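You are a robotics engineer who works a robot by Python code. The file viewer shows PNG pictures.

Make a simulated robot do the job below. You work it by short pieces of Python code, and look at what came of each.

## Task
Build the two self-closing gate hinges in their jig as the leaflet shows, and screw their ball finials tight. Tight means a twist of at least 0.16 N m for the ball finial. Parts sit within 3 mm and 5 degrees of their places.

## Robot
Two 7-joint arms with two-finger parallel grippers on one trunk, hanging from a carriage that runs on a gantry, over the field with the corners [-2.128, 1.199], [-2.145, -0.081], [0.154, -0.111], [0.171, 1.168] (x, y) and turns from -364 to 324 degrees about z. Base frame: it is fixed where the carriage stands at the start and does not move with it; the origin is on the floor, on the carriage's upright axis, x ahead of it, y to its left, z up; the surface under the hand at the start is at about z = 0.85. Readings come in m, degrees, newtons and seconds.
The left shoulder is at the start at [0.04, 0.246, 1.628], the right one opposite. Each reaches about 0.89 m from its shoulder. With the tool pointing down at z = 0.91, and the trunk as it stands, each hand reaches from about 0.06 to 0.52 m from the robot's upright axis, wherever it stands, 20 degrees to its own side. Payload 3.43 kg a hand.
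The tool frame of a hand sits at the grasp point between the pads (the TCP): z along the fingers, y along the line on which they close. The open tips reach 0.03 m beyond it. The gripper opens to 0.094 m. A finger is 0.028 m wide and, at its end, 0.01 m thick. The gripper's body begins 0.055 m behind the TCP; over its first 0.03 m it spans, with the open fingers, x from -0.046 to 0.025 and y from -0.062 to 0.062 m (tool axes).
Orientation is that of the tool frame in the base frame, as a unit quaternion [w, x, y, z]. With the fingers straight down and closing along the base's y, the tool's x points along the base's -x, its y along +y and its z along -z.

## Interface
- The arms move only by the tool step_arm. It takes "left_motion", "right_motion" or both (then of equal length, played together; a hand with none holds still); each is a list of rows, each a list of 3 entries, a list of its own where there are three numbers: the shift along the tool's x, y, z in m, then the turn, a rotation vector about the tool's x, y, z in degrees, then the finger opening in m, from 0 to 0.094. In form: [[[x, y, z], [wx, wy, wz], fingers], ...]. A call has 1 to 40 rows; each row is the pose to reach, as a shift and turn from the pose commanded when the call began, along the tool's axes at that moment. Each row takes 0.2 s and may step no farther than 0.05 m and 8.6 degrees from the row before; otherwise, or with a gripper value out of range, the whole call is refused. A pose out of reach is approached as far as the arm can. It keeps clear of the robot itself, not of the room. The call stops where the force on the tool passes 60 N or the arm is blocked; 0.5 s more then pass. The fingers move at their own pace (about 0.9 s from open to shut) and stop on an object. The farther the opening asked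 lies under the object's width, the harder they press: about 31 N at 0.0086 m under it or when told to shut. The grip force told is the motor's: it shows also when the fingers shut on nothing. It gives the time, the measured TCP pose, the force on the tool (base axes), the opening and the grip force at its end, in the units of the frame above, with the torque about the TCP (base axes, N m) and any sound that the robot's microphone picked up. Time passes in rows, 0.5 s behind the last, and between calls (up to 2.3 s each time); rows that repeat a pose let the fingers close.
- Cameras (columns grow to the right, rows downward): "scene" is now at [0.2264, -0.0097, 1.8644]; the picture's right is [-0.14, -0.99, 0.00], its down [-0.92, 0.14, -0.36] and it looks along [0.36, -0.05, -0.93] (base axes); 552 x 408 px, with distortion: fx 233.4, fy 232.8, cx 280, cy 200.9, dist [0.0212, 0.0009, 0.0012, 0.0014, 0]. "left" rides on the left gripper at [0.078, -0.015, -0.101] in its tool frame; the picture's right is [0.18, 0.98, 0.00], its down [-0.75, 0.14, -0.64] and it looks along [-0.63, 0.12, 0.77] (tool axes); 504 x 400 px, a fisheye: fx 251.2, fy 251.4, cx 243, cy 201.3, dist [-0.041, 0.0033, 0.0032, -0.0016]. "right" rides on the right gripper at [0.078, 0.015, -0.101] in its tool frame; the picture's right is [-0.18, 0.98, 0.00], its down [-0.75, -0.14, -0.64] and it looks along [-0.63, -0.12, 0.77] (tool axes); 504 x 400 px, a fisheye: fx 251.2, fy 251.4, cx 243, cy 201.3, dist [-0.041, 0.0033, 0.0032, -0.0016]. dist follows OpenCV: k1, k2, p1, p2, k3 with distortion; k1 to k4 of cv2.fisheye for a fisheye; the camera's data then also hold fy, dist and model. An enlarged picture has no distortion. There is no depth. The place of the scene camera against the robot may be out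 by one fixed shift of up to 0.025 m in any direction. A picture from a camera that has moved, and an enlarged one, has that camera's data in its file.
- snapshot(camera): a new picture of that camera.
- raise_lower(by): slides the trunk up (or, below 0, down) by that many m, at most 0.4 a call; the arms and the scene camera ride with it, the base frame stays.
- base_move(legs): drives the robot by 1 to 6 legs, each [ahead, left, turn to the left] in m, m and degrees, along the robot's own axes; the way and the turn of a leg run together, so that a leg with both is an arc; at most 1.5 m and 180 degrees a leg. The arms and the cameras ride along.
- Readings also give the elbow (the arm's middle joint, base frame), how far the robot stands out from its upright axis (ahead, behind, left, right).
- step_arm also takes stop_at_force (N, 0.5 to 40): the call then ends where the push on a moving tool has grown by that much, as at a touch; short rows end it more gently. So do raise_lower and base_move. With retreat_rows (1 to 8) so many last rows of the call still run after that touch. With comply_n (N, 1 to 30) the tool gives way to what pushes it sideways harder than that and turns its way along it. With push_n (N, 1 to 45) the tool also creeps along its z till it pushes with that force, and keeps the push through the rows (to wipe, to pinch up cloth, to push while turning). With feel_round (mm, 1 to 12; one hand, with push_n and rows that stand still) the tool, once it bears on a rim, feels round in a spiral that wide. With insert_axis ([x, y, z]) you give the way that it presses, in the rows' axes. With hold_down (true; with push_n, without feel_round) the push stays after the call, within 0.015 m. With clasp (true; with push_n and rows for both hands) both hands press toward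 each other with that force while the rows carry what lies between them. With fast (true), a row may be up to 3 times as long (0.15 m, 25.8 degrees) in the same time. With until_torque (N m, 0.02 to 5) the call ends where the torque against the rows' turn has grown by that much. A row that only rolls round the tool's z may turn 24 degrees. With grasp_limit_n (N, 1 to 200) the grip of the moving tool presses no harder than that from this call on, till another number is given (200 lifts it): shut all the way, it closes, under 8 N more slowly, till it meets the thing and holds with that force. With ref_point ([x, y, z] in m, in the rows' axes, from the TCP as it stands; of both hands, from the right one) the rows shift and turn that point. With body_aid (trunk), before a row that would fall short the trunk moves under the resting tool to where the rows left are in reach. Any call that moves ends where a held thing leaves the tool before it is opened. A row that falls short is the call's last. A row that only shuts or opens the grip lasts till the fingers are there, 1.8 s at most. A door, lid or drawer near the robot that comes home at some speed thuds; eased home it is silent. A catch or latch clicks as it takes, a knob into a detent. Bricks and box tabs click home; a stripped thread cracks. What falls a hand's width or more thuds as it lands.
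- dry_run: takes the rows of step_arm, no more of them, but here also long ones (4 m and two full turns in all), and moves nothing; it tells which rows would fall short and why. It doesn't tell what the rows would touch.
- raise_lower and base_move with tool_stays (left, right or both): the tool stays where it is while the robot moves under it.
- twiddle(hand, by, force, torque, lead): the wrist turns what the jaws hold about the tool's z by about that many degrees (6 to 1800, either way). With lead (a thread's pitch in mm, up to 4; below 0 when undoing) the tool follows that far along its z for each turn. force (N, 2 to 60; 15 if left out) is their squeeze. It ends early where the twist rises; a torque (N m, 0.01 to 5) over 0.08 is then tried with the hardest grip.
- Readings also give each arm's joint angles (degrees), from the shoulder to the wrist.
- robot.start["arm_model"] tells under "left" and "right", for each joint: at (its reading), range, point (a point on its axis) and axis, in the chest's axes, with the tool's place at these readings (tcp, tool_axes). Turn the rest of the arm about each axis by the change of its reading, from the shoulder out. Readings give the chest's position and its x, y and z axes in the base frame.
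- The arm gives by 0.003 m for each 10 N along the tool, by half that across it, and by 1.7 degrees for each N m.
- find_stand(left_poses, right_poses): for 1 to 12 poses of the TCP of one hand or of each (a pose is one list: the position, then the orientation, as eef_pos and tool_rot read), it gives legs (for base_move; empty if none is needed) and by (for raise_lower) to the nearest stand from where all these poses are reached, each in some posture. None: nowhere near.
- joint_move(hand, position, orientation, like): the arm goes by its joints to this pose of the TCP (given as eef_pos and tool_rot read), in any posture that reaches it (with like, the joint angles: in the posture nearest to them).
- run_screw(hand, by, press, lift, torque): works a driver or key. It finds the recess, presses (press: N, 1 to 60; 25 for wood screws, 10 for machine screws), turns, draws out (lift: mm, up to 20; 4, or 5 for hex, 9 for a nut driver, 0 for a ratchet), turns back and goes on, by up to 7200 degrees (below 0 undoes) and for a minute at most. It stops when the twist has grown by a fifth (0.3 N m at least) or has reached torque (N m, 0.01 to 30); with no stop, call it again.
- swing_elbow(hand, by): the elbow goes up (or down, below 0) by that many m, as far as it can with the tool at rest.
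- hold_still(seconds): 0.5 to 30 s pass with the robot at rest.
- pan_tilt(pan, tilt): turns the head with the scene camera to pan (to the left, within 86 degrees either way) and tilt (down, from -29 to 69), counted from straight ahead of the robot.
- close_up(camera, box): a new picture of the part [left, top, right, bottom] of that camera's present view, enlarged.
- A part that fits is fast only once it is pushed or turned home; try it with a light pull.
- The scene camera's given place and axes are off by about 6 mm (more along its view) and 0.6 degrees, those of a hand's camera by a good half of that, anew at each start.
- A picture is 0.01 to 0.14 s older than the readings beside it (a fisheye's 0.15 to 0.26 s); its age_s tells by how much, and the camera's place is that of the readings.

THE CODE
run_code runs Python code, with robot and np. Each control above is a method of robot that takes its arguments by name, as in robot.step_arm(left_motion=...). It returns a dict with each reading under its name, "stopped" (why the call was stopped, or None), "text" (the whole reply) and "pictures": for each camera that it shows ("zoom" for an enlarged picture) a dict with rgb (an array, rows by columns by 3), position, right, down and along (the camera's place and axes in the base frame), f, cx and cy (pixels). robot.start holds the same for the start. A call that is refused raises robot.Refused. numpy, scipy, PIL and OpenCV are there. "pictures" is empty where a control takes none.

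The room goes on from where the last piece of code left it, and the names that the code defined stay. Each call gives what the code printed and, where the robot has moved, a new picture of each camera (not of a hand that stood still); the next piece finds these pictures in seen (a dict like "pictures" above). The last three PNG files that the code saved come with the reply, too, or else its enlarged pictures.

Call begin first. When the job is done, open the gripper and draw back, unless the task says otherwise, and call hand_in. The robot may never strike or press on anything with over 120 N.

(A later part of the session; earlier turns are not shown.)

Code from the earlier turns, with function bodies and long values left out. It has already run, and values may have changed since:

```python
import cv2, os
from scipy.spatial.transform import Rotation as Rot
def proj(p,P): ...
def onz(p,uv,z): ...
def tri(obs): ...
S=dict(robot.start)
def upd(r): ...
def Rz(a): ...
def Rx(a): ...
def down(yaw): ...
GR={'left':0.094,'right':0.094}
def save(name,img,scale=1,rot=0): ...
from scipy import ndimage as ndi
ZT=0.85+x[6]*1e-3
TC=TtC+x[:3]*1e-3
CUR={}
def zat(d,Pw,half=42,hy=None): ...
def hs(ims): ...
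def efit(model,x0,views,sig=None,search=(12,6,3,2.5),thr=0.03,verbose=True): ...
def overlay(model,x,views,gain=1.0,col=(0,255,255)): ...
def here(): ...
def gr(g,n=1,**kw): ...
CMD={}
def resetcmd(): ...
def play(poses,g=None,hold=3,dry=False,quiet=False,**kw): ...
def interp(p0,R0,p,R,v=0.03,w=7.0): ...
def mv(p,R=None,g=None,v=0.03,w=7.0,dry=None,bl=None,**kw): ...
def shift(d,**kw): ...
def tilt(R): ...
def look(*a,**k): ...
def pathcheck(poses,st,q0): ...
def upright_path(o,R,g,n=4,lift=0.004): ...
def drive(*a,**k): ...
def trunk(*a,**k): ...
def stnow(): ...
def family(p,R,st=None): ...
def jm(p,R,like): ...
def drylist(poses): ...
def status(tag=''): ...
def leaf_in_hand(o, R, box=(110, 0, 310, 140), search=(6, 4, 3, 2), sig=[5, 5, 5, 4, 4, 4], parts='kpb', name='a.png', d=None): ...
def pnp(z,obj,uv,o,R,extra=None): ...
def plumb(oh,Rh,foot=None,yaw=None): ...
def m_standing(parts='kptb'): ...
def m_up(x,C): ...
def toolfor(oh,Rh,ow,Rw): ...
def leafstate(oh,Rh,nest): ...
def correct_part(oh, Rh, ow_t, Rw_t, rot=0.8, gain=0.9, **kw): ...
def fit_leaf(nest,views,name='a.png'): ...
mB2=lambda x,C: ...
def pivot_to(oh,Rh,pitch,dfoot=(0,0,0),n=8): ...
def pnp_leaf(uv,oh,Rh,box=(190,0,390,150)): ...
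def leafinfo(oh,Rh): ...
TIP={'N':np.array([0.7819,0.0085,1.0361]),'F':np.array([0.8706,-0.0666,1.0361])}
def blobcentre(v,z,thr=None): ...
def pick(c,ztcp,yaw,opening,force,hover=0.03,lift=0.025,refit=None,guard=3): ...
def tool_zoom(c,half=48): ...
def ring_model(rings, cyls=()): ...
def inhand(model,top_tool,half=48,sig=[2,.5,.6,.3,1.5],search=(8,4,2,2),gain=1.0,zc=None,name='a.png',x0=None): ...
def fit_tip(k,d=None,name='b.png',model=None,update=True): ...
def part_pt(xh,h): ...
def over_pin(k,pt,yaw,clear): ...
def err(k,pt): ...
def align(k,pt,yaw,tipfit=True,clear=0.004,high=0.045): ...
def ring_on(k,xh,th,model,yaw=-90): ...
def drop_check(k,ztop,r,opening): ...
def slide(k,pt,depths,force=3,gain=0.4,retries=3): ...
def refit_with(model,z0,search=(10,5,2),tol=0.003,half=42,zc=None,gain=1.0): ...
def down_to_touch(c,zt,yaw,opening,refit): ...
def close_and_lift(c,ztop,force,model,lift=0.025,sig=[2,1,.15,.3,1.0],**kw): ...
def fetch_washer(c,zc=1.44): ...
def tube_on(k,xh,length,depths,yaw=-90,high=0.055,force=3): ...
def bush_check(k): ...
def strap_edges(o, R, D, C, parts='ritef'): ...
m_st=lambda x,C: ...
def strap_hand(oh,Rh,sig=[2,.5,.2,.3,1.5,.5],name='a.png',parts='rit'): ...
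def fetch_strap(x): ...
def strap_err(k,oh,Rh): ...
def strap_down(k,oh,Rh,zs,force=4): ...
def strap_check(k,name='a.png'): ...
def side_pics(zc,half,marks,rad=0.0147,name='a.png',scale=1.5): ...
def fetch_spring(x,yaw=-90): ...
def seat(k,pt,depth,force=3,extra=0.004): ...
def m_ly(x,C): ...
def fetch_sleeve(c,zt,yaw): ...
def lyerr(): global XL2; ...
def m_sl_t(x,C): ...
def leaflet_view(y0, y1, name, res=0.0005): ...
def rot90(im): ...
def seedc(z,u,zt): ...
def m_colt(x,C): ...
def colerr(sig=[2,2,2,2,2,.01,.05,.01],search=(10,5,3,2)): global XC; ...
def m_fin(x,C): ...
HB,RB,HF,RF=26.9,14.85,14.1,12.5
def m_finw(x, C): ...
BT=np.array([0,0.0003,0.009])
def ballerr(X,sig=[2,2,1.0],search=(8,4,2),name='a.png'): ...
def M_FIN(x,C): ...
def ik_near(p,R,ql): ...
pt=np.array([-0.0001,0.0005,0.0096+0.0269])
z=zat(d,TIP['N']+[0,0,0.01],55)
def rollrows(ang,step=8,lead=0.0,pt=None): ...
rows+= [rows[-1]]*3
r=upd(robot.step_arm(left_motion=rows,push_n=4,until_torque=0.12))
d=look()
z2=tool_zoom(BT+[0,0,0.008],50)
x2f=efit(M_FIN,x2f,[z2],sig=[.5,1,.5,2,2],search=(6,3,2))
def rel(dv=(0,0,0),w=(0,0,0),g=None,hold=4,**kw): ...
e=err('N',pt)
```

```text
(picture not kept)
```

```python
rel((0,0,0.0021))
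gr(0.040,n=2)
rows=[[[0,0,0],[0,0,-18.0*i],0.040] for i in range(1,11)]; rows+=[rows[-1]]*2
r=upd(robot.step_arm(left_motion=rows)); status(); d=look(); resetcmd()
XBn=np.array([*TIP['N'][:2]*1e3,TIP['N'][2]*1e3-7.28+HB])
e,x=ballerr(XBn,sig=[1,1,0.5],search=(6,3,2))
```

```text
rel F [0.7, 2.0, -2.8] T [-0.02, -0.08, -0.01] gap 0.0282 ff 17.9 p [0.7806, 0.0092, 1.0646] q [36, 75, -81, 82, -45, -6, -142] 
grip F [0.6, 0.1, 0.5] T [0.02, 0.0, 0.03] gap 0.0404 ff 0.0 p [0.7813, 0.0096, 1.065] q [36, 75, -81, 82, -45, -6, -142] 
 F [-0.1, -0.2, -0.1] T [0.01, 0.0, -0.01] gap 0.0404 ff 0.0 p [0.7818, 0.0098, 1.065] q [20, 74, -59, 80, -50, -9, 34] 
look n 362 med 0.09 corr [ 0.82 -0.41 -0.22  0.02 -0.08  0.05] sig [0.06 0.05 0.02] p [0.7832 0.0087 1.0653] z [ 0.0021 -0.     -1.    ] yaw -125.80
fit [ 781.58    8.3  1055.32] sd [0.03 0.05 0.09] n 68 / 72 med px 0.58 inl 0.81
need [-1.89 -0.25 -0.95] z [ 0.0022 -0.0001 -1.    ] n 362
at 1252 s; pictures: scene, left, z.png, a.png
```

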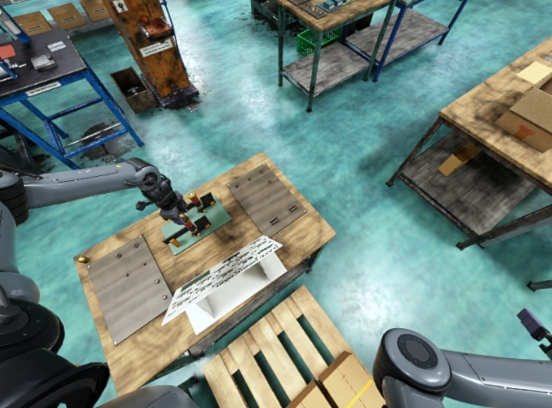

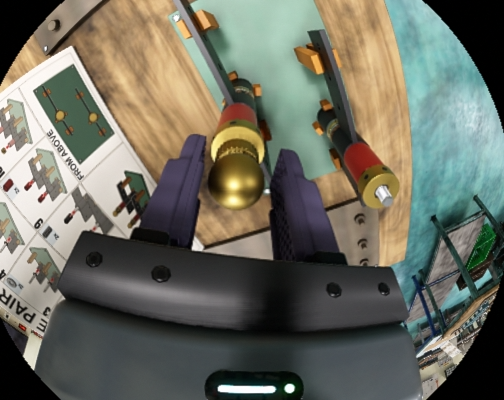

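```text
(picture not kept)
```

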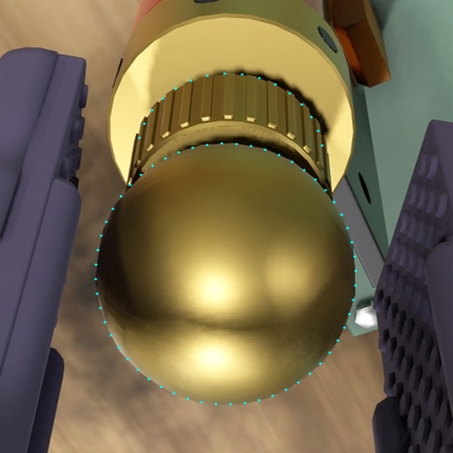

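```python
def centre_on(k,tol=0.0005,n=3,dz=0.0):
    for i in range(n+1):
        if CUR.get('t')!=S['time']: look(verbose=False)
        e=TIP[k]-(CUR['p']+CUR['R']@np.array([0,0.00015,0.009])); print('  centre',(e[:2]*1e3).round(2),'z %.4f'%CUR['p'][2],CUR['R'][:2,2].round(4))
        if np.linalg.norm(e[:2])<tol or i==n: break
        shift([0.7*e[0],0.7*e[1],dz if i==0 else 0],quiet=True,hold=3)
centre_on('N')
r=upd(robot.twiddle(hand='left',by=1080,force=15,lead=1.5)); status(); print(r['text'])
d=look(); resetcmd()
e,x=ballerr(XBn-[0,0,4.5],sig=[1,1,1.5],search=(10,6,3,2))
```

```text
centre [-1.43 -0.1 ] z 1.0653 [ 0.0022 -0.0001]
  centre [0.92 0.7 ] z 1.0653 [ 0.002  -0.0004]
  centre [-0.12 -0.58] z 1.0653 [ 0.0021 -0.0003]
  centre [-0.05 -0.47] z 1.0653 [ 0.002  -0.0004]
 F [-0.2, 0.4, 0.3] T [-0.04, -0.02, 0.04] gap 0.0445 ff 0.0 p [0.7806, 0.0102, 1.0608] q [24, 74, -66, 81, -47, -9, -146] 
   !! ['fingers rolled: 1080.0', 'strokes: 7']
time: 1314.4
left_eef_pos: [0.7806, 0.0102, 1.0608]
left_tool_rot: [0.004, -0.447, 0.895, -0.008]
left_contact_force: [-0.2, 0.4, 0.3]
left_mean force: [0.23, 0.01, -0.11]
left_torque: [-0.04, -0.02, 0.04]
left_finger_gap: 0.0445
left_finger_force: 0.0
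left_joint angles: [23.6, 74.3, -65.6, 81.1, -46.6, -9.0, -145.6]
left_elbow: [0.7168, 0.2098, 1.5242]
right_eef_pos: [-0.1346, -0.5647, 1.2455]
right_tool_rot: [0.309, 0.539, 0.751, -0.224]
right_contact_force: [0.2, -0.1, 0.0]
right_mean force: [-0.22, 0.03, 0.07]
right_torque: [0.01, 0.0, 0.0]
right_finger_gap: 0.0939
right_finger_force: 0.1
right_joint angles: [47.4, -18.2, 71.2, 91.8, 29.1, -73.2, -100.4]
right_elbow: [0.0851, -0.1987, 1.4075]
trunk travel left (down, up): [-0.778, 0.003]
robot x, y, heading: [0.1528, 0.1315, -71.3]
stands out: [0.603, 0.094, 0.631, 0.552]
chest position: [0.1512, 0.1301, 1.6251]
chest axes: [[0.3135, -0.9496, 0.0], [0.9496, 0.3135, 0.0], [0.0, 0.0, 1.0]]
head pan, tilt: [34.9, 61.9]
stops so far: 7
fingers rolled: 1080.0
strokes: 7
look n 366 med 0.11 corr [ 0.97 -0.27  0.47  0.    0.01  0.04] sig [0.05 0.04 0.02] p [0.7818 0.0087 1.0606] z [ 0.0137 -0.0096 -0.9999] yaw 53.12
fit [ 781.79    8.79 1050.8 ] sd [0.03 0.04 0.07] n 70 / 72 med px 0.56 inl 0.84
need [ 0.15 -0.03 -0.78] z [ 0.0137 -0.0096 -0.9999] n 366
at 1314 s; pictures: scene, left, z.png, a.png
```

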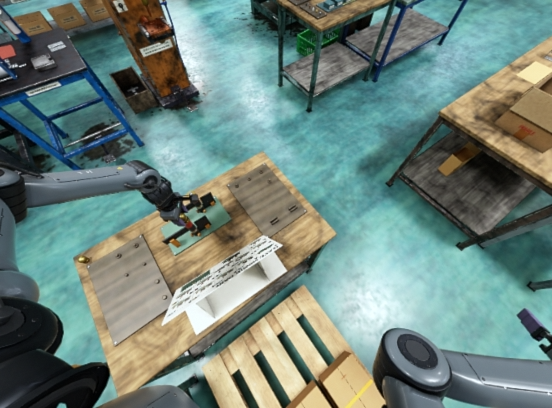

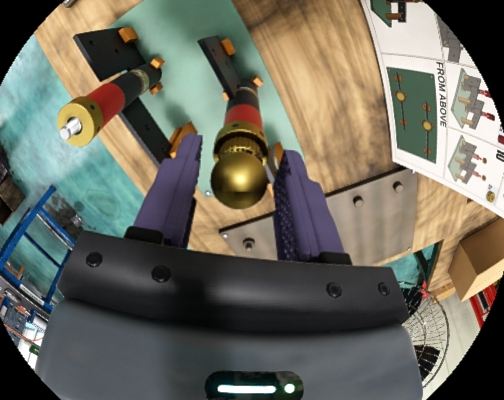

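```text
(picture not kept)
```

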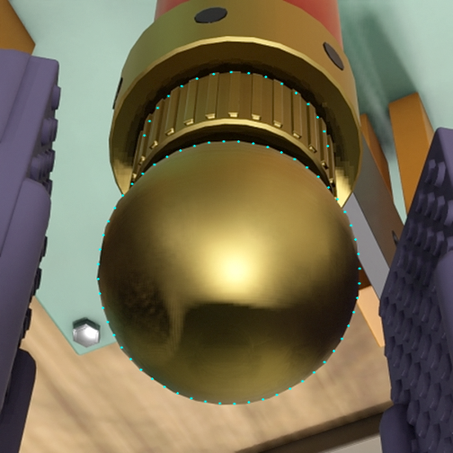

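```python
def rollback(yaw,g=0.040):
    p,R=here(); y0=np.degrees(np.arctan2(-R[1,0],-R[0,0])); dy=(yaw-y0)%360
    n=max(1,int(np.ceil(dy/8)))
    play([(CMD['p'],Rot.from_rotvec(Rot.from_matrix(down(y0)@CMD['R'].T).as_rotvec()*min(1,i/3)).as_matrix()@CMD['R'] if False else down(y0+dy*i/n)) for i in range(1,n+1)],g=g,quiet=True)
    status('back')
def torq(n=5):
    T=[];F=[]
    for i in range(n):
        r=upd(robot.hold_still(seconds=0.5)); T.append(S['left_torque']); F.append(S['left_mean force'])
    T=np.array(T); print('  Tz',T[:,2],'mean %.3f'%T[:,2].mean(),'F',np.mean(F,0).round(1),'J7',S['left_joint angles'][6]); return T[:,2].mean()
rollback(-80)
centre_on('N')
gr(0.0,grasp_limit_n=12,n=3)
t0=torq(4)
rows=rollrows(160,step=4,lead=0.0015)
r=upd(robot.step_arm(left_motion=rows,until_torque=0.08)); status(); print(r['stopped'])
resetcmd(); t=torq(3)
```

```text
back F [-0.1, 0.5, -0.2] T [0.03, -0.02, 0.0] gap 0.0406 ff 0.1 p [0.7804, 0.0103, 1.061] q [0, 66, -28, 78, -58, -17, 71] 
  centre [ 0.23 -1.19] z 1.0608 [-0.0017 -0.0005]
  centre [0.32 0.32] z 1.0607 [-0.0018 -0.0004]
grip F [1.0, 0.0, -0.6] T [0.01, 0.01, -0.04] gap 0.0289 ff 10.2 p [0.7809, 0.0097, 1.0609] q [1, 66, -28, 78, -58, -18, 71] 
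  Tz [0.01 0.   0.03 0.02] mean 0.015 F [ 0.3 -0.   0.2] J7 70.6
 F [-0.8, 0.3, -0.4] T [0.01, 0.04, -0.02] gap 0.029 ff 10.3 p [0.7801, 0.0092, 1.0604] q [13, 72, -50, 79, -52, -11, -44] STOP stopped in row 32 (left hand): the torque grew by the amount asked; the commanded pose is now t
stopped in row 32 (left hand): the torque grew by the amount asked; the commanded pose is now the measured one
  Tz [-0.03 -0.04  0.  ] mean -0.023 F [-0.5  0.1  0. ] J7 -43.6
at 1334 s; pictures: scene, left, z.png
```

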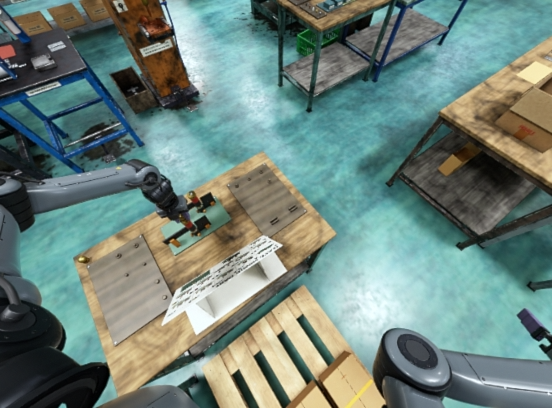

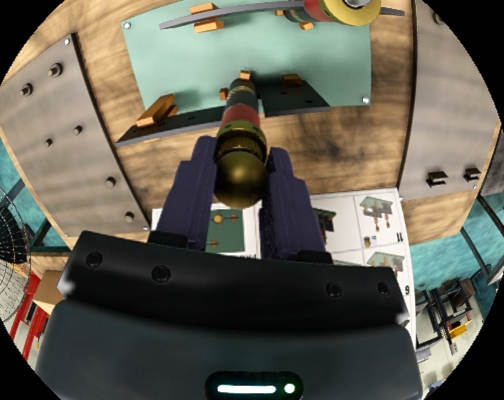

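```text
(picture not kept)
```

```python
gr(0.0,grasp_limit_n=200,n=3)
d=look(); zr=tool_zoom(BT+[0,0,0.016],50); ya=lambda: np.degrees(np.arctan2(-CUR['R'][1,0],-CUR['R'][0,0]))
def stepturn(a,n=3):
    rows=[[[0,0,0.0015*a/360],[0,0,float(a)],0.0]]*4
    r=upd(robot.step_arm(left_motion=rows)); assert not r['stopped'],r['stopped']
    return torq(n)
for i in range(5):
    t=stepturn(2)
    if t>0.15: break
d=look(); z3=tool_zoom(BT+[0,0,0.016],50); save('a.png',hs([zr['rgb'],z3['rgb']]),1.0)
```

```text
grip F [-1.3, -0.6, 0.6] T [-0.01, -0.02, -0.04] gap 0.0283 ff 30.3 p [0.7799, 0.0092, 1.0604] q [13, 72, -50, 79, -52, -11, -44] 
look n 451 med 0.12 corr [ 0.56 -0.63 -0.13 -0.02 -0.    0.02] sig [0.05 0.04 0.02] p [0.7818 0.0085 1.0602] z [-0.0043  0.0031 -1.    ] yaw 159.40
  Tz [0.07 0.05 0.09] mean 0.070 F [-0.7 -0.8  0.3] J7 -45.5
  Tz [0.14 0.11 0.12] mean 0.123 F [-0.6 -0.2  0.1] J7 -47.2
  Tz [0.13 0.15 0.12] mean 0.133 F [-1.3  0.7  0.6] J7 -49.0
  Tz [0.16 0.15 0.15] mean 0.153 F [-0.4  0.2 -0. ] J7 -51.0
look n 457 med 0.15 corr [ 0.88 -0.97 -0.01  0.01  0.05  0.07] sig [0.05 0.04 0.02] p [0.7818 0.0084 1.0602] z [-0.0045  0.0047 -1.    ] yaw 151.72
at 1344 s; pictures: scene, left, z.png, a.png
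```

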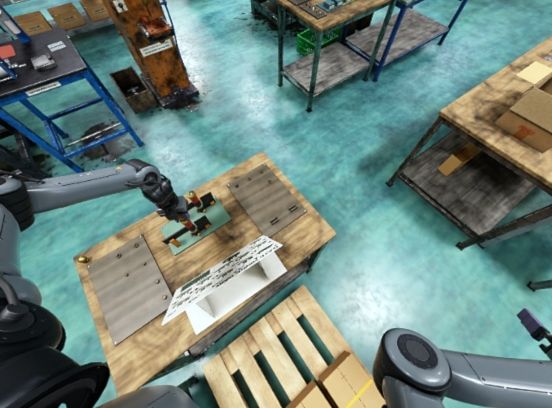

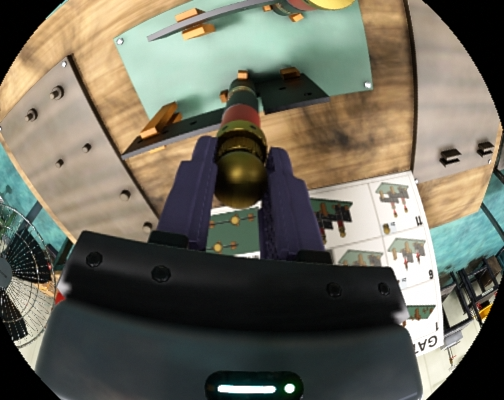

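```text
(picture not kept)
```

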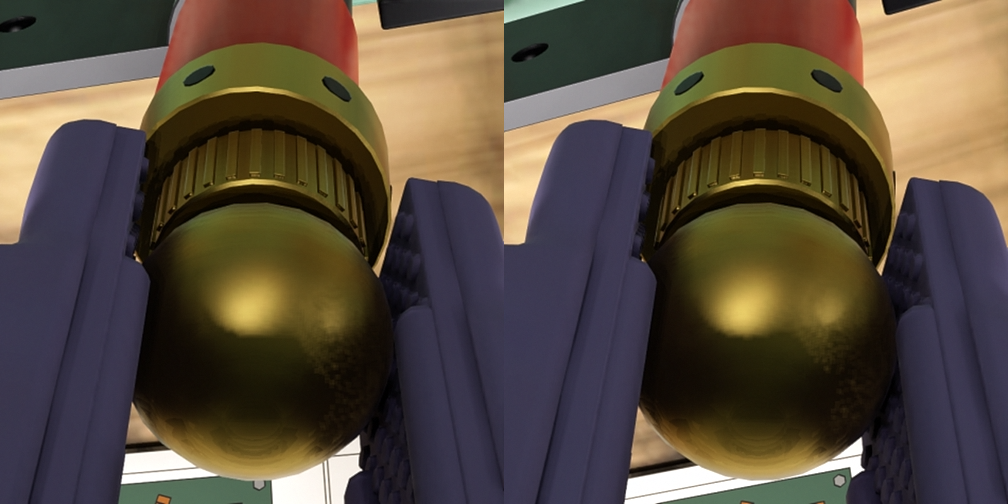

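```python
for i in range(8):
    t=stepturn(2.5)
    if t>0.24: break
print(S.get('sound'), [l for l in r['text'].split('\n') if 'sound' in l or 'heard' in l])
t=torq(8)
d=look(); z4=tool_zoom(BT+[0,0,0.016],50); save('a.png',hs([z3['rgb'],z4['rgb']]),1.0)
```

```text
Tz [0.21 0.18 0.19] mean 0.193 F [-1.   1.3 -0. ] J7 -53.1
  Tz [0.19 0.15 0.22] mean 0.187 F [-1.1  1.7 -0. ] J7 -55.8
  Tz [0.24 0.24 0.2 ] mean 0.227 F [-1.   1.3  0.1] J7 -58.1
  Tz [0.22 0.22 0.19] mean 0.210 F [ 0.2 -0.3  0.1] J7 -60.6
  Tz [0.17 0.21 0.2 ] mean 0.193 F [0.2 0.2 0.1] J7 -62.9
  Tz [0.23 0.23 0.27] mean 0.243 F [0.6 0.1 0.1] J7 -65.1
None []
  Tz [0.21 0.2  0.18 0.2  0.21 0.19 0.17 0.14] mean 0.188 F [0.7 0.1 0. ] J7 -65.2
look n 490 med 0.15 corr [ 1.21 -0.54 -0.21  0.09 -0.01  0.  ] sig [0.05 0.04 0.02] p [0.7816 0.0085 1.0602] z [-0.0011  0.0039 -1.    ] yaw 136.84
at 1363 s; pictures: scene, left, z.png, a.png
```

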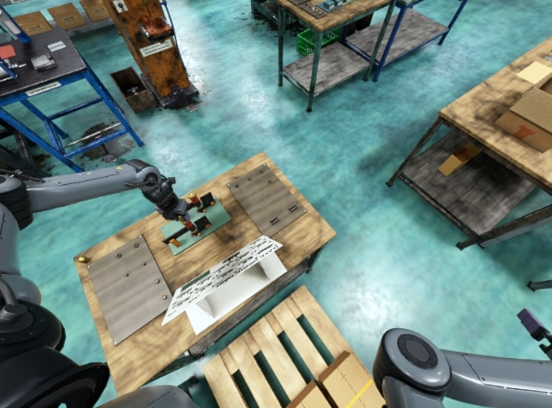

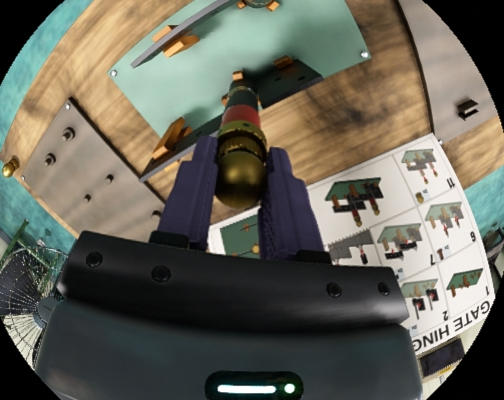

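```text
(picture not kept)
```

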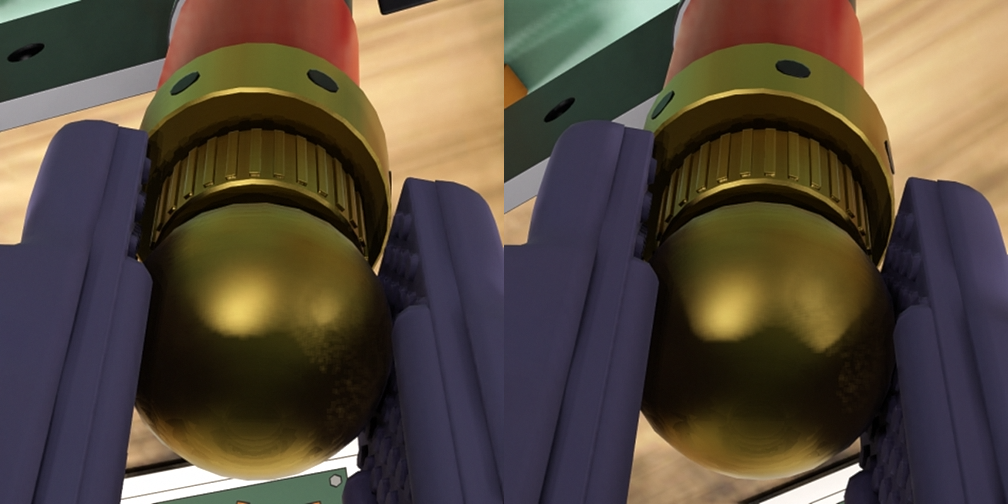

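```python
def knurl(z,plot=None):
    # unwrap the knurl in the tool frame; return the rib phase in degrees about tool z
    xx=efit(M_FIN,x2f,[z],sig=[.7,.7,1.5,.5,.5],search=(6,3,2),verbose=False)
    c=xx[:3]*1e-3; a0=np.degrees(np.arctan2(TC[1]-c[1],TC[0]-c[0]))
    an=np.radians(a0+np.arange(-42,42,0.25)); hh=np.linspace(HB-HF+2.0,HB-2.5,24)*1e-3
    Pg=c+np.stack([RF*1e-3*np.cos(an)[None]+0*hh[:,None],RF*1e-3*np.sin(an)[None]+0*hh[:,None],hh[:,None]+0*an[None]],-1)
    u=proj(z,Pg.reshape(-1,3)).reshape(len(hh),len(an),2).astype(np.float32)
    im=cv2.remap(z['rgb'],u[...,0],u[...,1],cv2.INTER_LINEAR); g=np.log(im.astype(float).mean((0,2))+3); g-=ndi.gaussian_filter1d(g,30)
    return g,im
def kshift(g0,g1,m=24):
    w=np.hanning(len(g0)); sh=np.arange(-m,m+1); cc=[(g0*w*np.roll(g1,-s_)).sum() for s_ in sh]; return sh[int(np.argmax(cc))]*0.25
K=[knurl(z) for z in (zr,z3,z4)]
print([kshift(K[0][0],k[0]) for k in K])
g=K[0][0]; per=np.arange(6,20,0.05); print('rib period',per[np.argmax([abs((g*np.hanning(len(g))*np.exp(2j*np.pi*np.arange(len(g))*0.25/p_)).sum()) for p_ in per])])
for i in range(2):
    t=stepturn(2.0,n=3); look(verbose=False); K.append(knurl(tool_zoom(BT+[0,0,0.016],50))); print('shift in hand',kshift(K[-2][0],K[-1][0]))
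save('a.png',np.vstack([np.repeat(k[1],2,0) for k in K]),2.5)
```

```text
[np.float64(0.0), np.float64(-0.25), np.float64(5.25)]
rib period 13.549999999999972
  Tz [0.27 0.21 0.24] mean 0.240 F [0.8 0.2 0. ] J7 -66.9
shift in hand -0.5
  Tz [0.24 0.24 0.28] mean 0.253 F [0.7 0.  0.2] J7 -68.8
shift in hand -0.5
at 1368 s; pictures: scene, left, z.png, a.png
```

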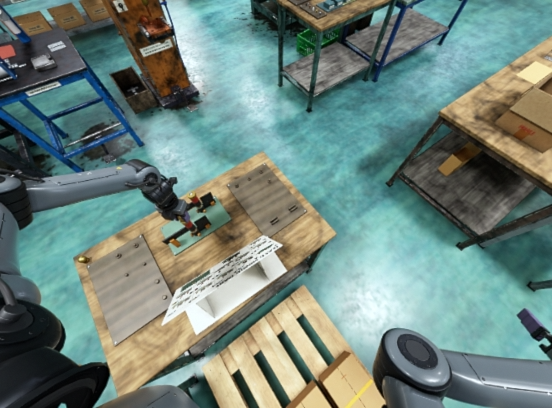

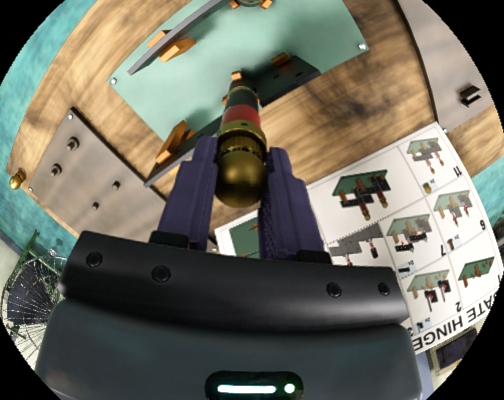

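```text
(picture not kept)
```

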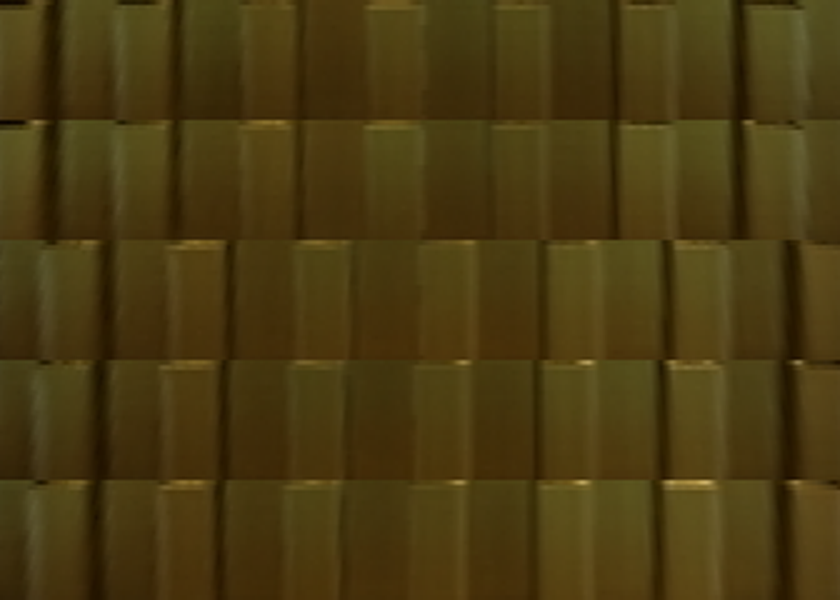

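```python
gr(0.046,n=3); look(verbose=False); resetcmd()
mv([*CMD['p'][:2],1.12],v=0.01)
rollback(-90,g=0.05)
mv([*TIP['N'][:2],1.125],down(-90))
d=look(); z=zat(d,TIP['N']+[0,0,-0.02],70); save('a.png',z['rgb'],1.0)
```

```text
grip F [-0.5, -0.4, 0.2] T [0.0, 0.02, 0.0] gap 0.0459 ff 0.1 p [0.7802, 0.0085, 1.0598] q [16, 72, -54, 80, -51, -10, -69] 
mv F [0.6, -0.1, -0.7] T [-0.04, 0.01, -0.03] gap 0.0459 ff 0.0 p [0.7807, 0.0098, 1.1183] q [16, 80, -51, 89, -55, -9, -64] 
back F [-0.5, 0.4, 0.3] T [0.0, 0.0, 0.02] gap 0.0498 ff 0.0 p [0.7807, 0.0094, 1.1187] q [6, 78, -38, 89, -58, -11, 72] 
mv F [-0.1, -0.4, 0.2] T [-0.02, 0.01, -0.02] gap 0.0498 ff 0.0 p [0.7828, 0.0097, 1.1241] q [6, 79, -38, 89, -58, -11, 72] 
look n 448 med 0.10 corr [-0.02 -1.09 -0.19 -0.07 -0.05  0.04] sig [0.08 0.08 0.03] p [0.7831 0.009  1.1238] z [-0.0019  0.0011 -1.    ] yaw -90.19
at 1377 s; pictures: scene, left, z.png, a.png
```

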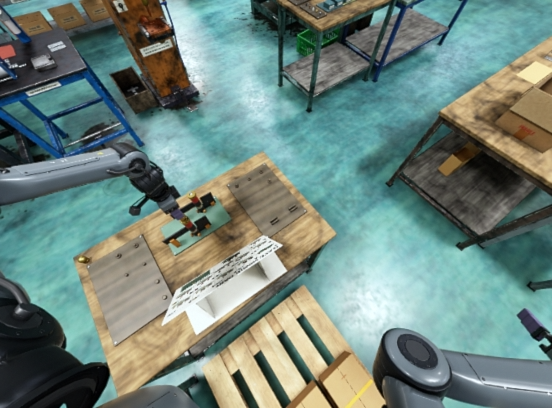

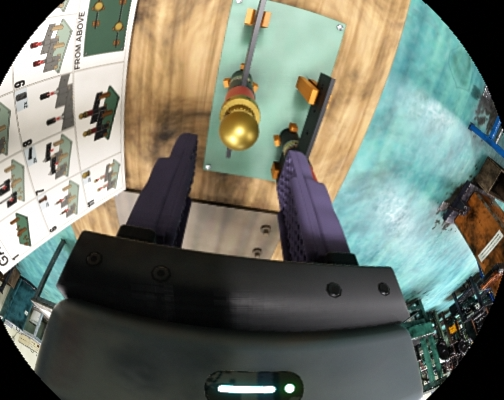

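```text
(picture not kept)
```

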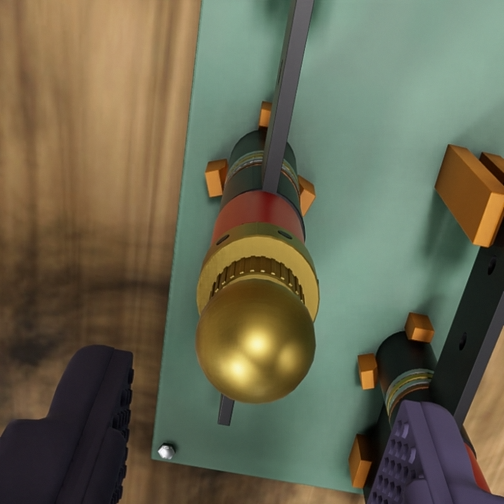

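```python
mv([0.82,0.12,1.16],down(-90))
mv([0.86,0.30,1.16],down(-90))
d=look()
z=zat(d,[0.955,0.44,0.875],45); save('a.png',z['rgb'],1.0)
for st_ in [(0.157,0.25,-75,1.42),(0.157,0.25,-75,1.38),(0.157,0.32,-80,1.40)]:
    print(st_); family(np.array([0.955,0.44,0.887]),down(-90),st_)
r=robot.pan_tilt(pan=85,tilt=35); upd(r); r=robot.snapshot(camera='scene'); save('b.png',r['pictures']['scene']['rgb'],1.5)
```

```text
mv F [0.4, 0.7, -0.5] T [0.0, -0.01, 0.0] gap 0.0498 ff 0.1 p [0.8206, 0.1198, 1.1601] q [-7, 101, -50, 96, -32, 5, 76] 
mv F [0.1, -0.7, -0.2] T [0.02, 0.01, -0.01] gap 0.0498 ff 0.0 p [0.86, 0.3009, 1.1596] q [-10, 105, -80, 86, 0, 19, 74] 
look n 309 med 0.15 corr [ 0.47 -1.26 -0.48 -0.1   0.13 -0.09] sig [0.12 0.08 0.09] p [0.8609 0.2992 1.1588] z [-0.0045  0.0004 -1.    ] yaw -90.22
(0.157, 0.25, -75, 1.42)
   [-14  83 -76  46   0  37  73] [0.72 0.37 1.35]
   [ -10   64 -130    2   57   34  138] [0.68 0.4  1.25]
   [-29  70 -14  30 -49  26  22] [0.7  0.39 1.3 ]
   [  3  64 -43   2 -57  33   8] [0.7  0.32 1.25]
   [-13  62  55   2 -57 -36 -41] [0.7  0.37 1.28]
   [-19  54  71  17 -58 -49 -42] [0.67 0.4  1.25]
   [-13  43  88  33 -46 -70 -60] [0.64 0.39 1.2 ]
(0.157, 0.25, -75, 1.38)
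   [  55   91 -147   55    2   35   75] [0.73 0.37 1.35]
   [-60  74  14  45 -47  24  29] [0.71 0.42 1.31]
   [-38  64  32  29 -69  -3  -1] [0.69 0.41 1.26]
   [-24  52  75  28 -70 -52 -29] [0.66 0.41 1.21]
   [-13  43  93  39 -58 -77 -50] [0.64 0.39 1.16]
(0.157, 0.32, -80, 1.4)
   [-66  88 -24  56   0  33  78] [0.74 0.39 1.36]
   [-62  74   9  49 -41  25  40] [0.72 0.44 1.33]
   [-43  64  27  37 -63   3  12] [0.7  0.45 1.28]
   [-28  52  65  29 -70 -40 -17] [0.67 0.45 1.23]
   [-17  42  88  38 -62 -70 -39] [0.64 0.43 1.18]
at 1382 s; pictures: scene, left, z.png, a.png, b.png
```

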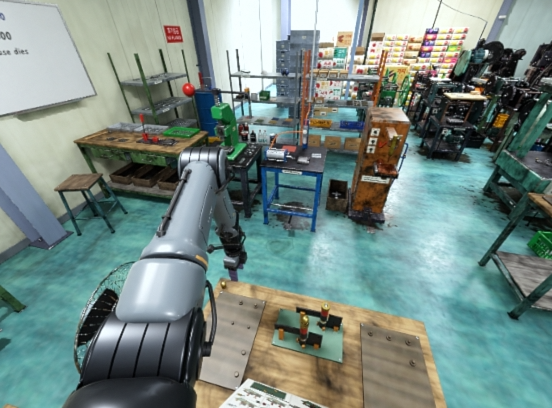

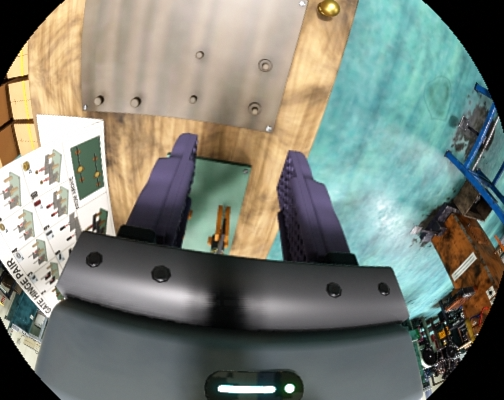

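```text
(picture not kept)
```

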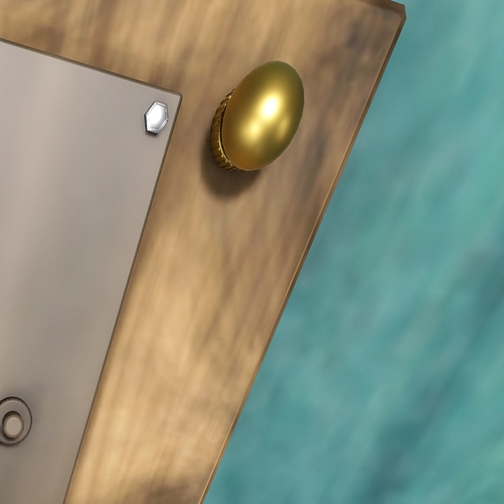

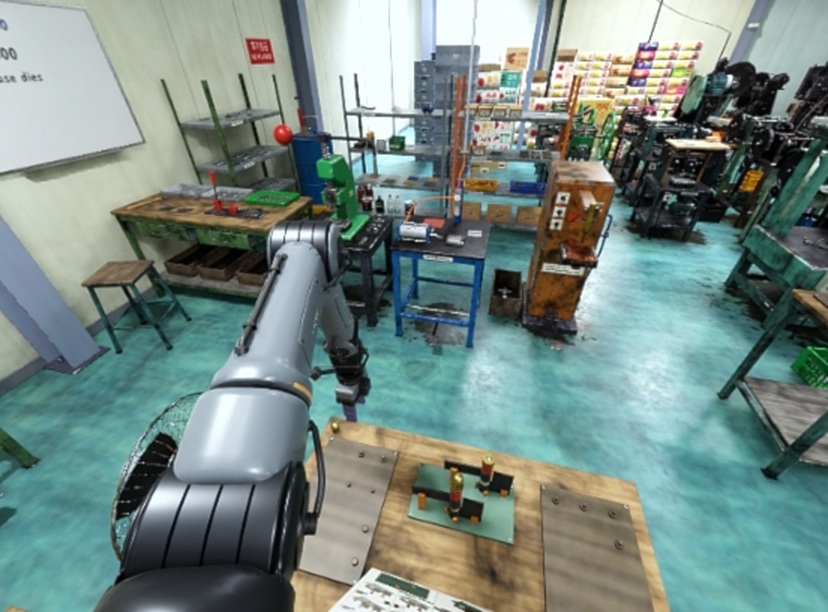

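```python
sc1=r['pictures']['scene']
mv([0.84,0.28,1.16],down(180))
mv([0.82,0.28,1.16],down(110))
Rf=Rz(20)@Rx(45)@down(90)
mv([0.80,0.30,1.17],Rf)
f1=look(usemap=False); save('a.png',np.rot90(f1['rgb'],2),1.5)
mv([0.68,0.30,1.17],Rf)
f2=look(usemap=False); save('b.png',np.rot90(f2['rgb'],2),1.5)
```

```text
mv F [-0.2, -0.3, 1.4] T [0.02, -0.03, -0.01] gap 0.0498 ff 0.0 p [0.8387, 0.2812, 1.1592] q [-25, 108, -69, 92, 6, 14, -10] 
mv F [-0.7, 0.1, 0.5] T [-0.01, -0.01, -0.02] gap 0.0498 ff 0.0 p [0.8188, 0.2794, 1.1593] q [-41, 111, -62, 96, 14, 11, -75] 
mv F [0.2, -0.6, 0.1] T [0.0, 0.01, 0.01] gap 0.0498 ff 0.0 p [0.7988, 0.3009, 1.1668] q [28, 86, -81, 74, -82, 2, -101] 
look n 0 med 0.00 corr [0. 0. 0. 0. 0. 0.] sig [0.5 0.5 0.5] p [0.799  0.3006 1.1675] z [-0.2393  0.6669 -0.7057] yaw 109.89
mv F [-0.3, 0.8, 0.2] T [0.0, 0.0, -0.01] gap 0.0498 ff 0.1 p [0.6799, 0.299, 1.1692] q [23, 91, -83, 102, -75, -1, -78] 
look n 0 med 0.00 corr [0. 0. 0. 0. 0. 0.] sig [0.5 0.5 0.5] p [0.6799 0.2993 1.169 ] z [-0.2477  0.6641 -0.7054] yaw 109.92
at 1394 s; pictures: scene, left, a.png, z.png, b.png
```

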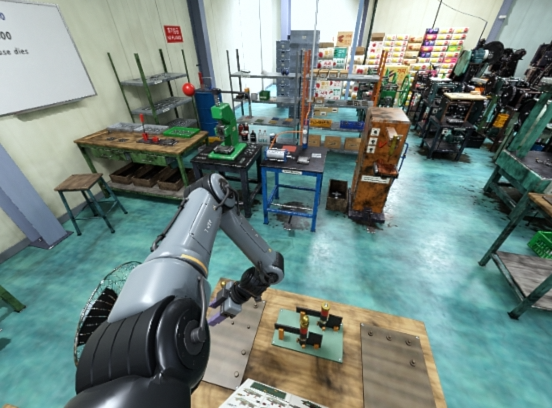

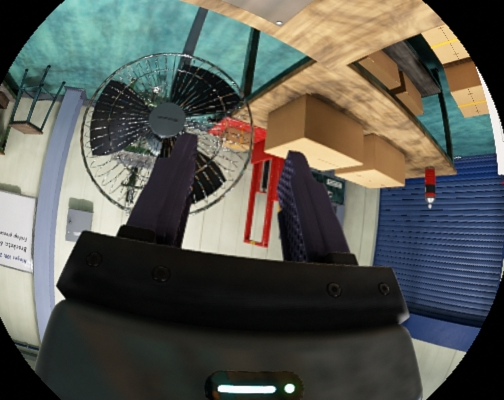

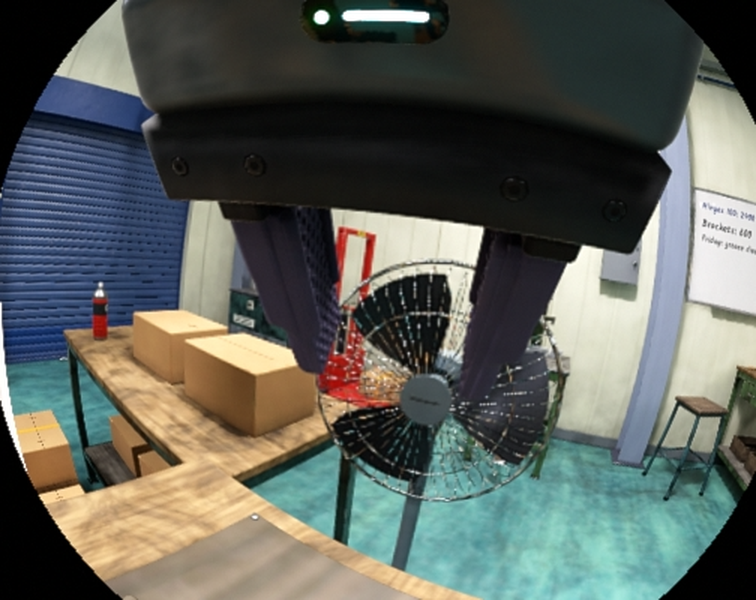

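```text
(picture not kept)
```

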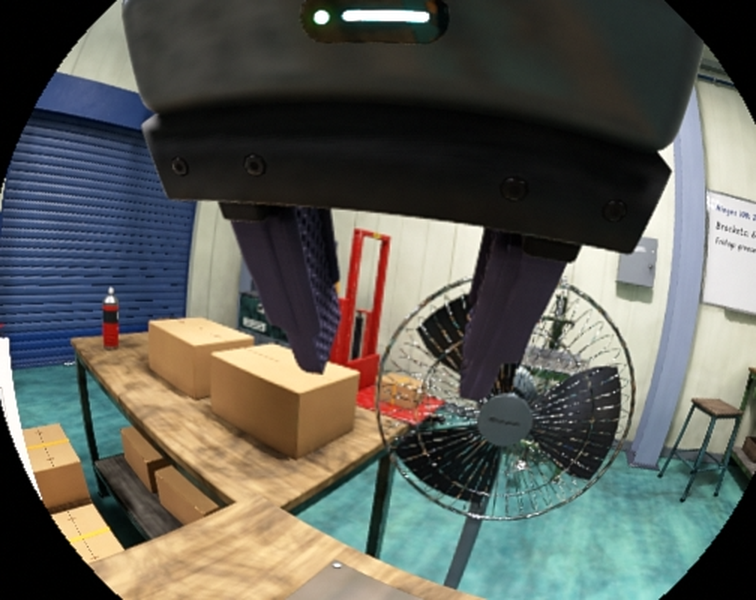

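```python
def un(u): return np.array([503,399])-np.array(u)/1.5
X,res=tri([(f1,un([425,400])),(f2,un([505,420]))]); print('hub',X,res)
X,res=tri([(f1,un([438,500])),(f2,un([497,519]))]); print('bottom',X,res)
X,res=tri([(f1,un([319,395])),(f2,un([377,400]))]); print('left rim',X,res)
X,res=tri([(f1,un([564,370])),(f2,un([634,400]))]); print('right rim',X,res)
```

```text
hub [0.681  0.6922 0.9892] [0.46 0.46]
bottom [0.7079 0.8055 0.7391] [1.91 1.91]
left rim [0.4553 0.7398 0.9309] [14. 14.]
right rim [0.8673 0.7295 1.0562] [12.38 12.38]
at 1394 s; pictures: none, as the robot has not moved
```

```python
upd(robot.pan_tilt(pan=60,tilt=55))
mv([0.80,0.28,1.19],down(120))
mv([0.83,0.28,1.20],down(-150))
mv([0.84,0.28,1.20],down(-90))
trunk(1.42)
drive(0.157,0.25,-74); status()
mv([0.94,0.44,0.98],down(-90))
d=look(); z=zat(d,[0.96,0.465,0.875],60); save('a.png',z['rgb'],1.0); zF1=z
```

```text
mv F [0.0, -0.8, 0.0] T [0.02, -0.01, -0.01] gap 0.0498 ff 0.1 p [0.8002, 0.2798, 1.1911] q [34, 114, -104, 102, -22, 8, -87] 
mv F [-0.3, -0.3, -0.1] T [0.02, -0.01, 0.01] gap 0.0498 ff 0.0 p [0.8309, 0.2801, 1.1995] q [50, 116, -108, 97, -34, 10, -4] 
mv F [0.7, 0.3, 1.0] T [0.04, 0.01, -0.01] gap 0.0498 ff 0.0 p [0.8394, 0.2803, 1.1997] q [64, 117, -113, 94, -42, 8, 51] 
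chest [0.1532, 0.1314, 1.4205]
trunk F [0.2, -0.6, 0.9] T [0.01, 0.01, -0.04] gap 0.0498 ff 0.0 p [0.8407, 0.2807, 0.9955] q [65, 117, -114, 94, -43, 8, 50] 
stand [0.1583, 0.2488, -74.3] [0.1579, 0.2493, 1.422]
drive F [0.0, 0.6, -0.1] T [0.03, 0.0, 0.03] gap 0.0498 ff 0.1 p [0.8501, 0.3681, 0.9951] q [65, 117, -114, 94, -43, 8, 50] 
 F [0.0, 0.6, -0.1] T [0.03, 0.0, 0.03] gap 0.0498 ff 0.1 p [0.8501, 0.3681, 0.9951] q [65, 117, -114, 94, -43, 8, 50] 
mv F [0.2, 0.2, 0.8] T [-0.03, -0.01, 0.03] gap 0.0498 ff 0.0 p [0.9424, 0.4393, 0.9793] q [66, 105, -127, 64, -34, 28, 46] 
look n 18 med 0.08 corr [ 0.09 -0.77  0.38 -0.03 -0.   -0.01] sig [0.23 0.29 0.37] p [0.9428 0.4393 0.9797] z [-0.0017 -0.0044 -1.    ] yaw -90.26
at 1409 s; pictures: scene, right, left, z.png, a.png
```

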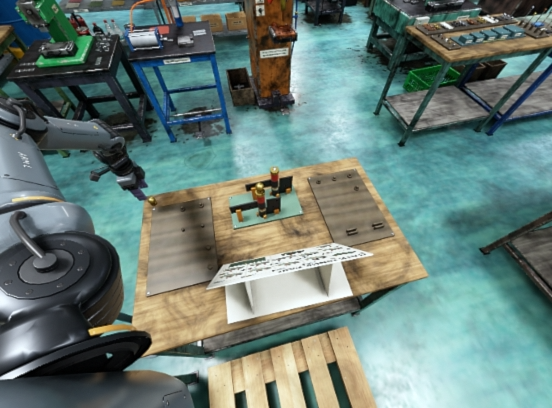

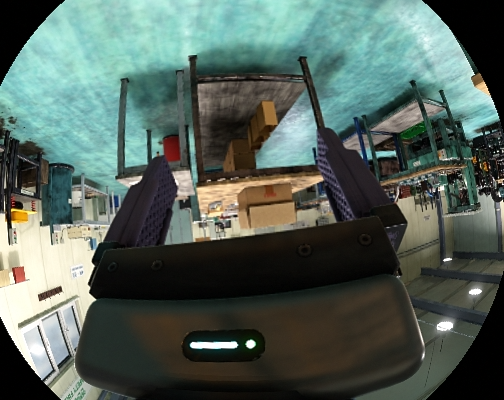

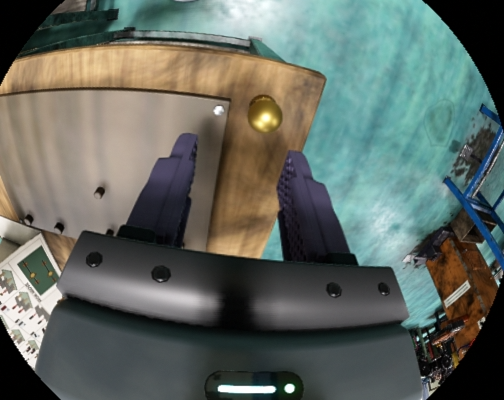

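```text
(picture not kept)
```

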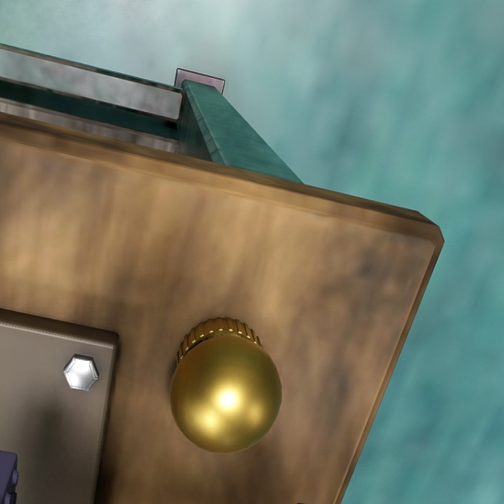

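```python
X0=onz(zF1,np.array([226,393.]),ZT+0.0269); print(X0)
x=efit(m_finw,X0*1e3,[zF1],sig=[2,2,0.2],search=(8,4,2))
XB=x.copy()
mv([*x[:2]*1e-3,0.975],down(180),g=0.046)
mv([*x[:2]*1e-3,0.937],down(180),bl=True,v=0.012)
e,x=ballerr(XB,sig=[2,2,0.3],search=(12,6,3,2))
```

```text
[0.9624 0.4439 0.8786]
fit [962.19 443.39 878.39] sd [0.05 0.07 0.18] n 69 / 72 med px 0.58 inl 0.67
mv F [-0.1, 0.4, 0.5] T [0.01, 0.0, 0.01] gap 0.0459 ff 0.0 p [0.9623, 0.4434, 0.9732] q [40, 99, -119, 60, -14, 36, -28] 
mv F [0.8, -0.4, -0.1] T [0.04, 0.0, 0.05] gap 0.0459 ff 0.1 p [0.9614, 0.4441, 0.9372] q [40, 92, -130, 54, 0, 37, -16] 
fit [962.5  442.81 878.1 ] sd [0.06 0.03 0.13] n 67 / 72 med px 0.38 inl 0.78
need [  0.44   0.7  -50.68] z [-0.0021 -0.0027 -1.    ] n 19
at 1414 s; pictures: scene, left, z.png, a.png
```

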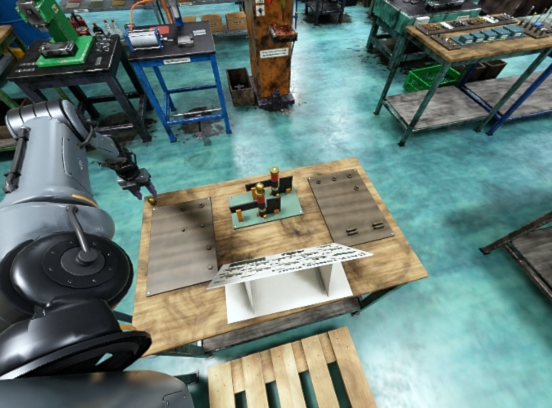

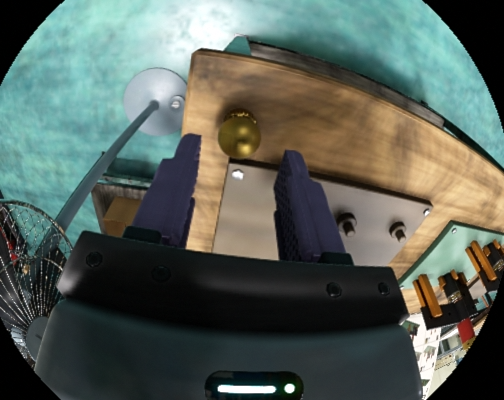

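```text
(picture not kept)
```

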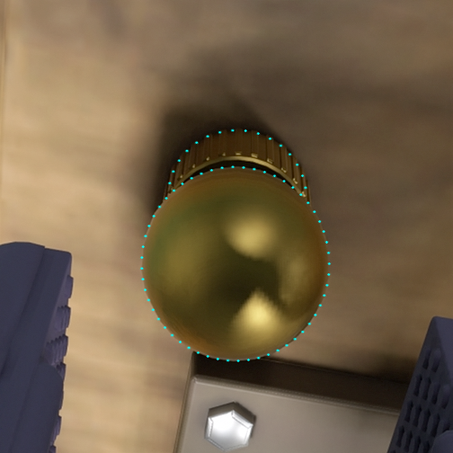

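```python
XB=x
shift([0.0003,0.0005,-0.030],v=0.006,stop_at_force=3); assert not S['stopped']
e,x=ballerr(XB,sig=[2,2,0.3])
shift([0.7*e[0],0.7*e[1],e[2]+0.005],v=0.004,stop_at_force=3); assert not S['stopped']
e,x=ballerr(x,sig=[2,2,0.3])
shift([0.6*e[0],0.6*e[1],e[2]],v=0.002,stop_at_force=3); assert not S['stopped']
e,x=ballerr(x,sig=[2,2,0.3])
```

```text
mv F [0.1, 0.5, 0.8] T [0.0, 0.02, -0.02] gap 0.0459 ff 0.1 p [0.9626, 0.4434, 0.9071] q [22, 85, -123, 47, 13, 38, -4] 
fit [962.53 442.51 877.79] sd [0.06 0.02 0.1 ] n 64 / 72 med px 0.38 inl 0.78
need [ -0.77   0.61 -20.84] z [-0.0027 -0.0023 -1.    ] n 11
mv F [-0.2, -0.2, 0.4] T [0.0, -0.01, 0.02] gap 0.0459 ff 0.0 p [0.961, 0.445, 0.8906] q [16, 81, -121, 42, 18, 38, 0] 
fit [961.84 444.09 877.45] sd [0.05 0.02 0.08] n 68 / 72 med px 0.46 inl 0.74
need [ 0.17  0.29 -4.93] z [-0.0018 -0.0019 -1.    ] n 2
mv F [-0.2, -0.9, 0.9] T [0.0, 0.0, 0.0] gap 0.0459 ff 0.0 p [0.962, 0.4454, 0.8873] q [14, 79, -119, 40, 20, 38, 2] 
fit [962.01 443.95 877.88] sd [0.05 0.02 0.08] n 69 / 72 med px 0.51 inl 0.78
need [-0.72 -0.59 -0.71] z [-0.002  -0.0018 -1.    ] n 0
at 1419 s; pictures: scene, left, z.png, a.png
```

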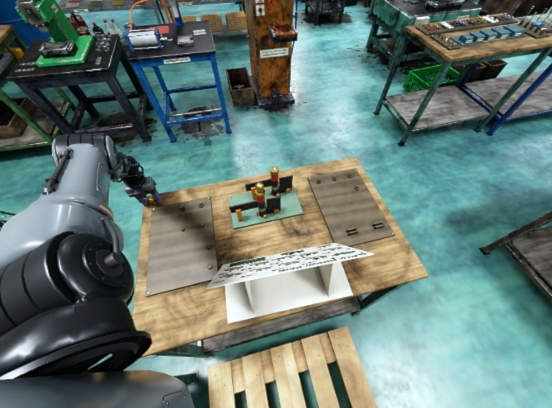

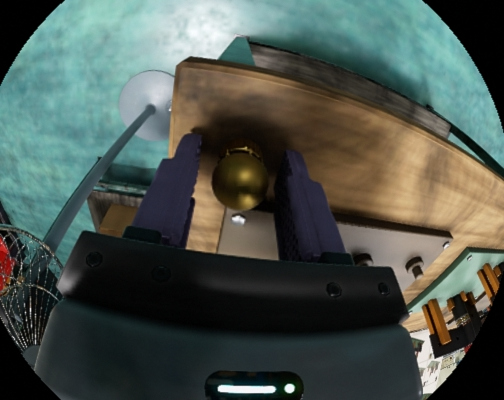

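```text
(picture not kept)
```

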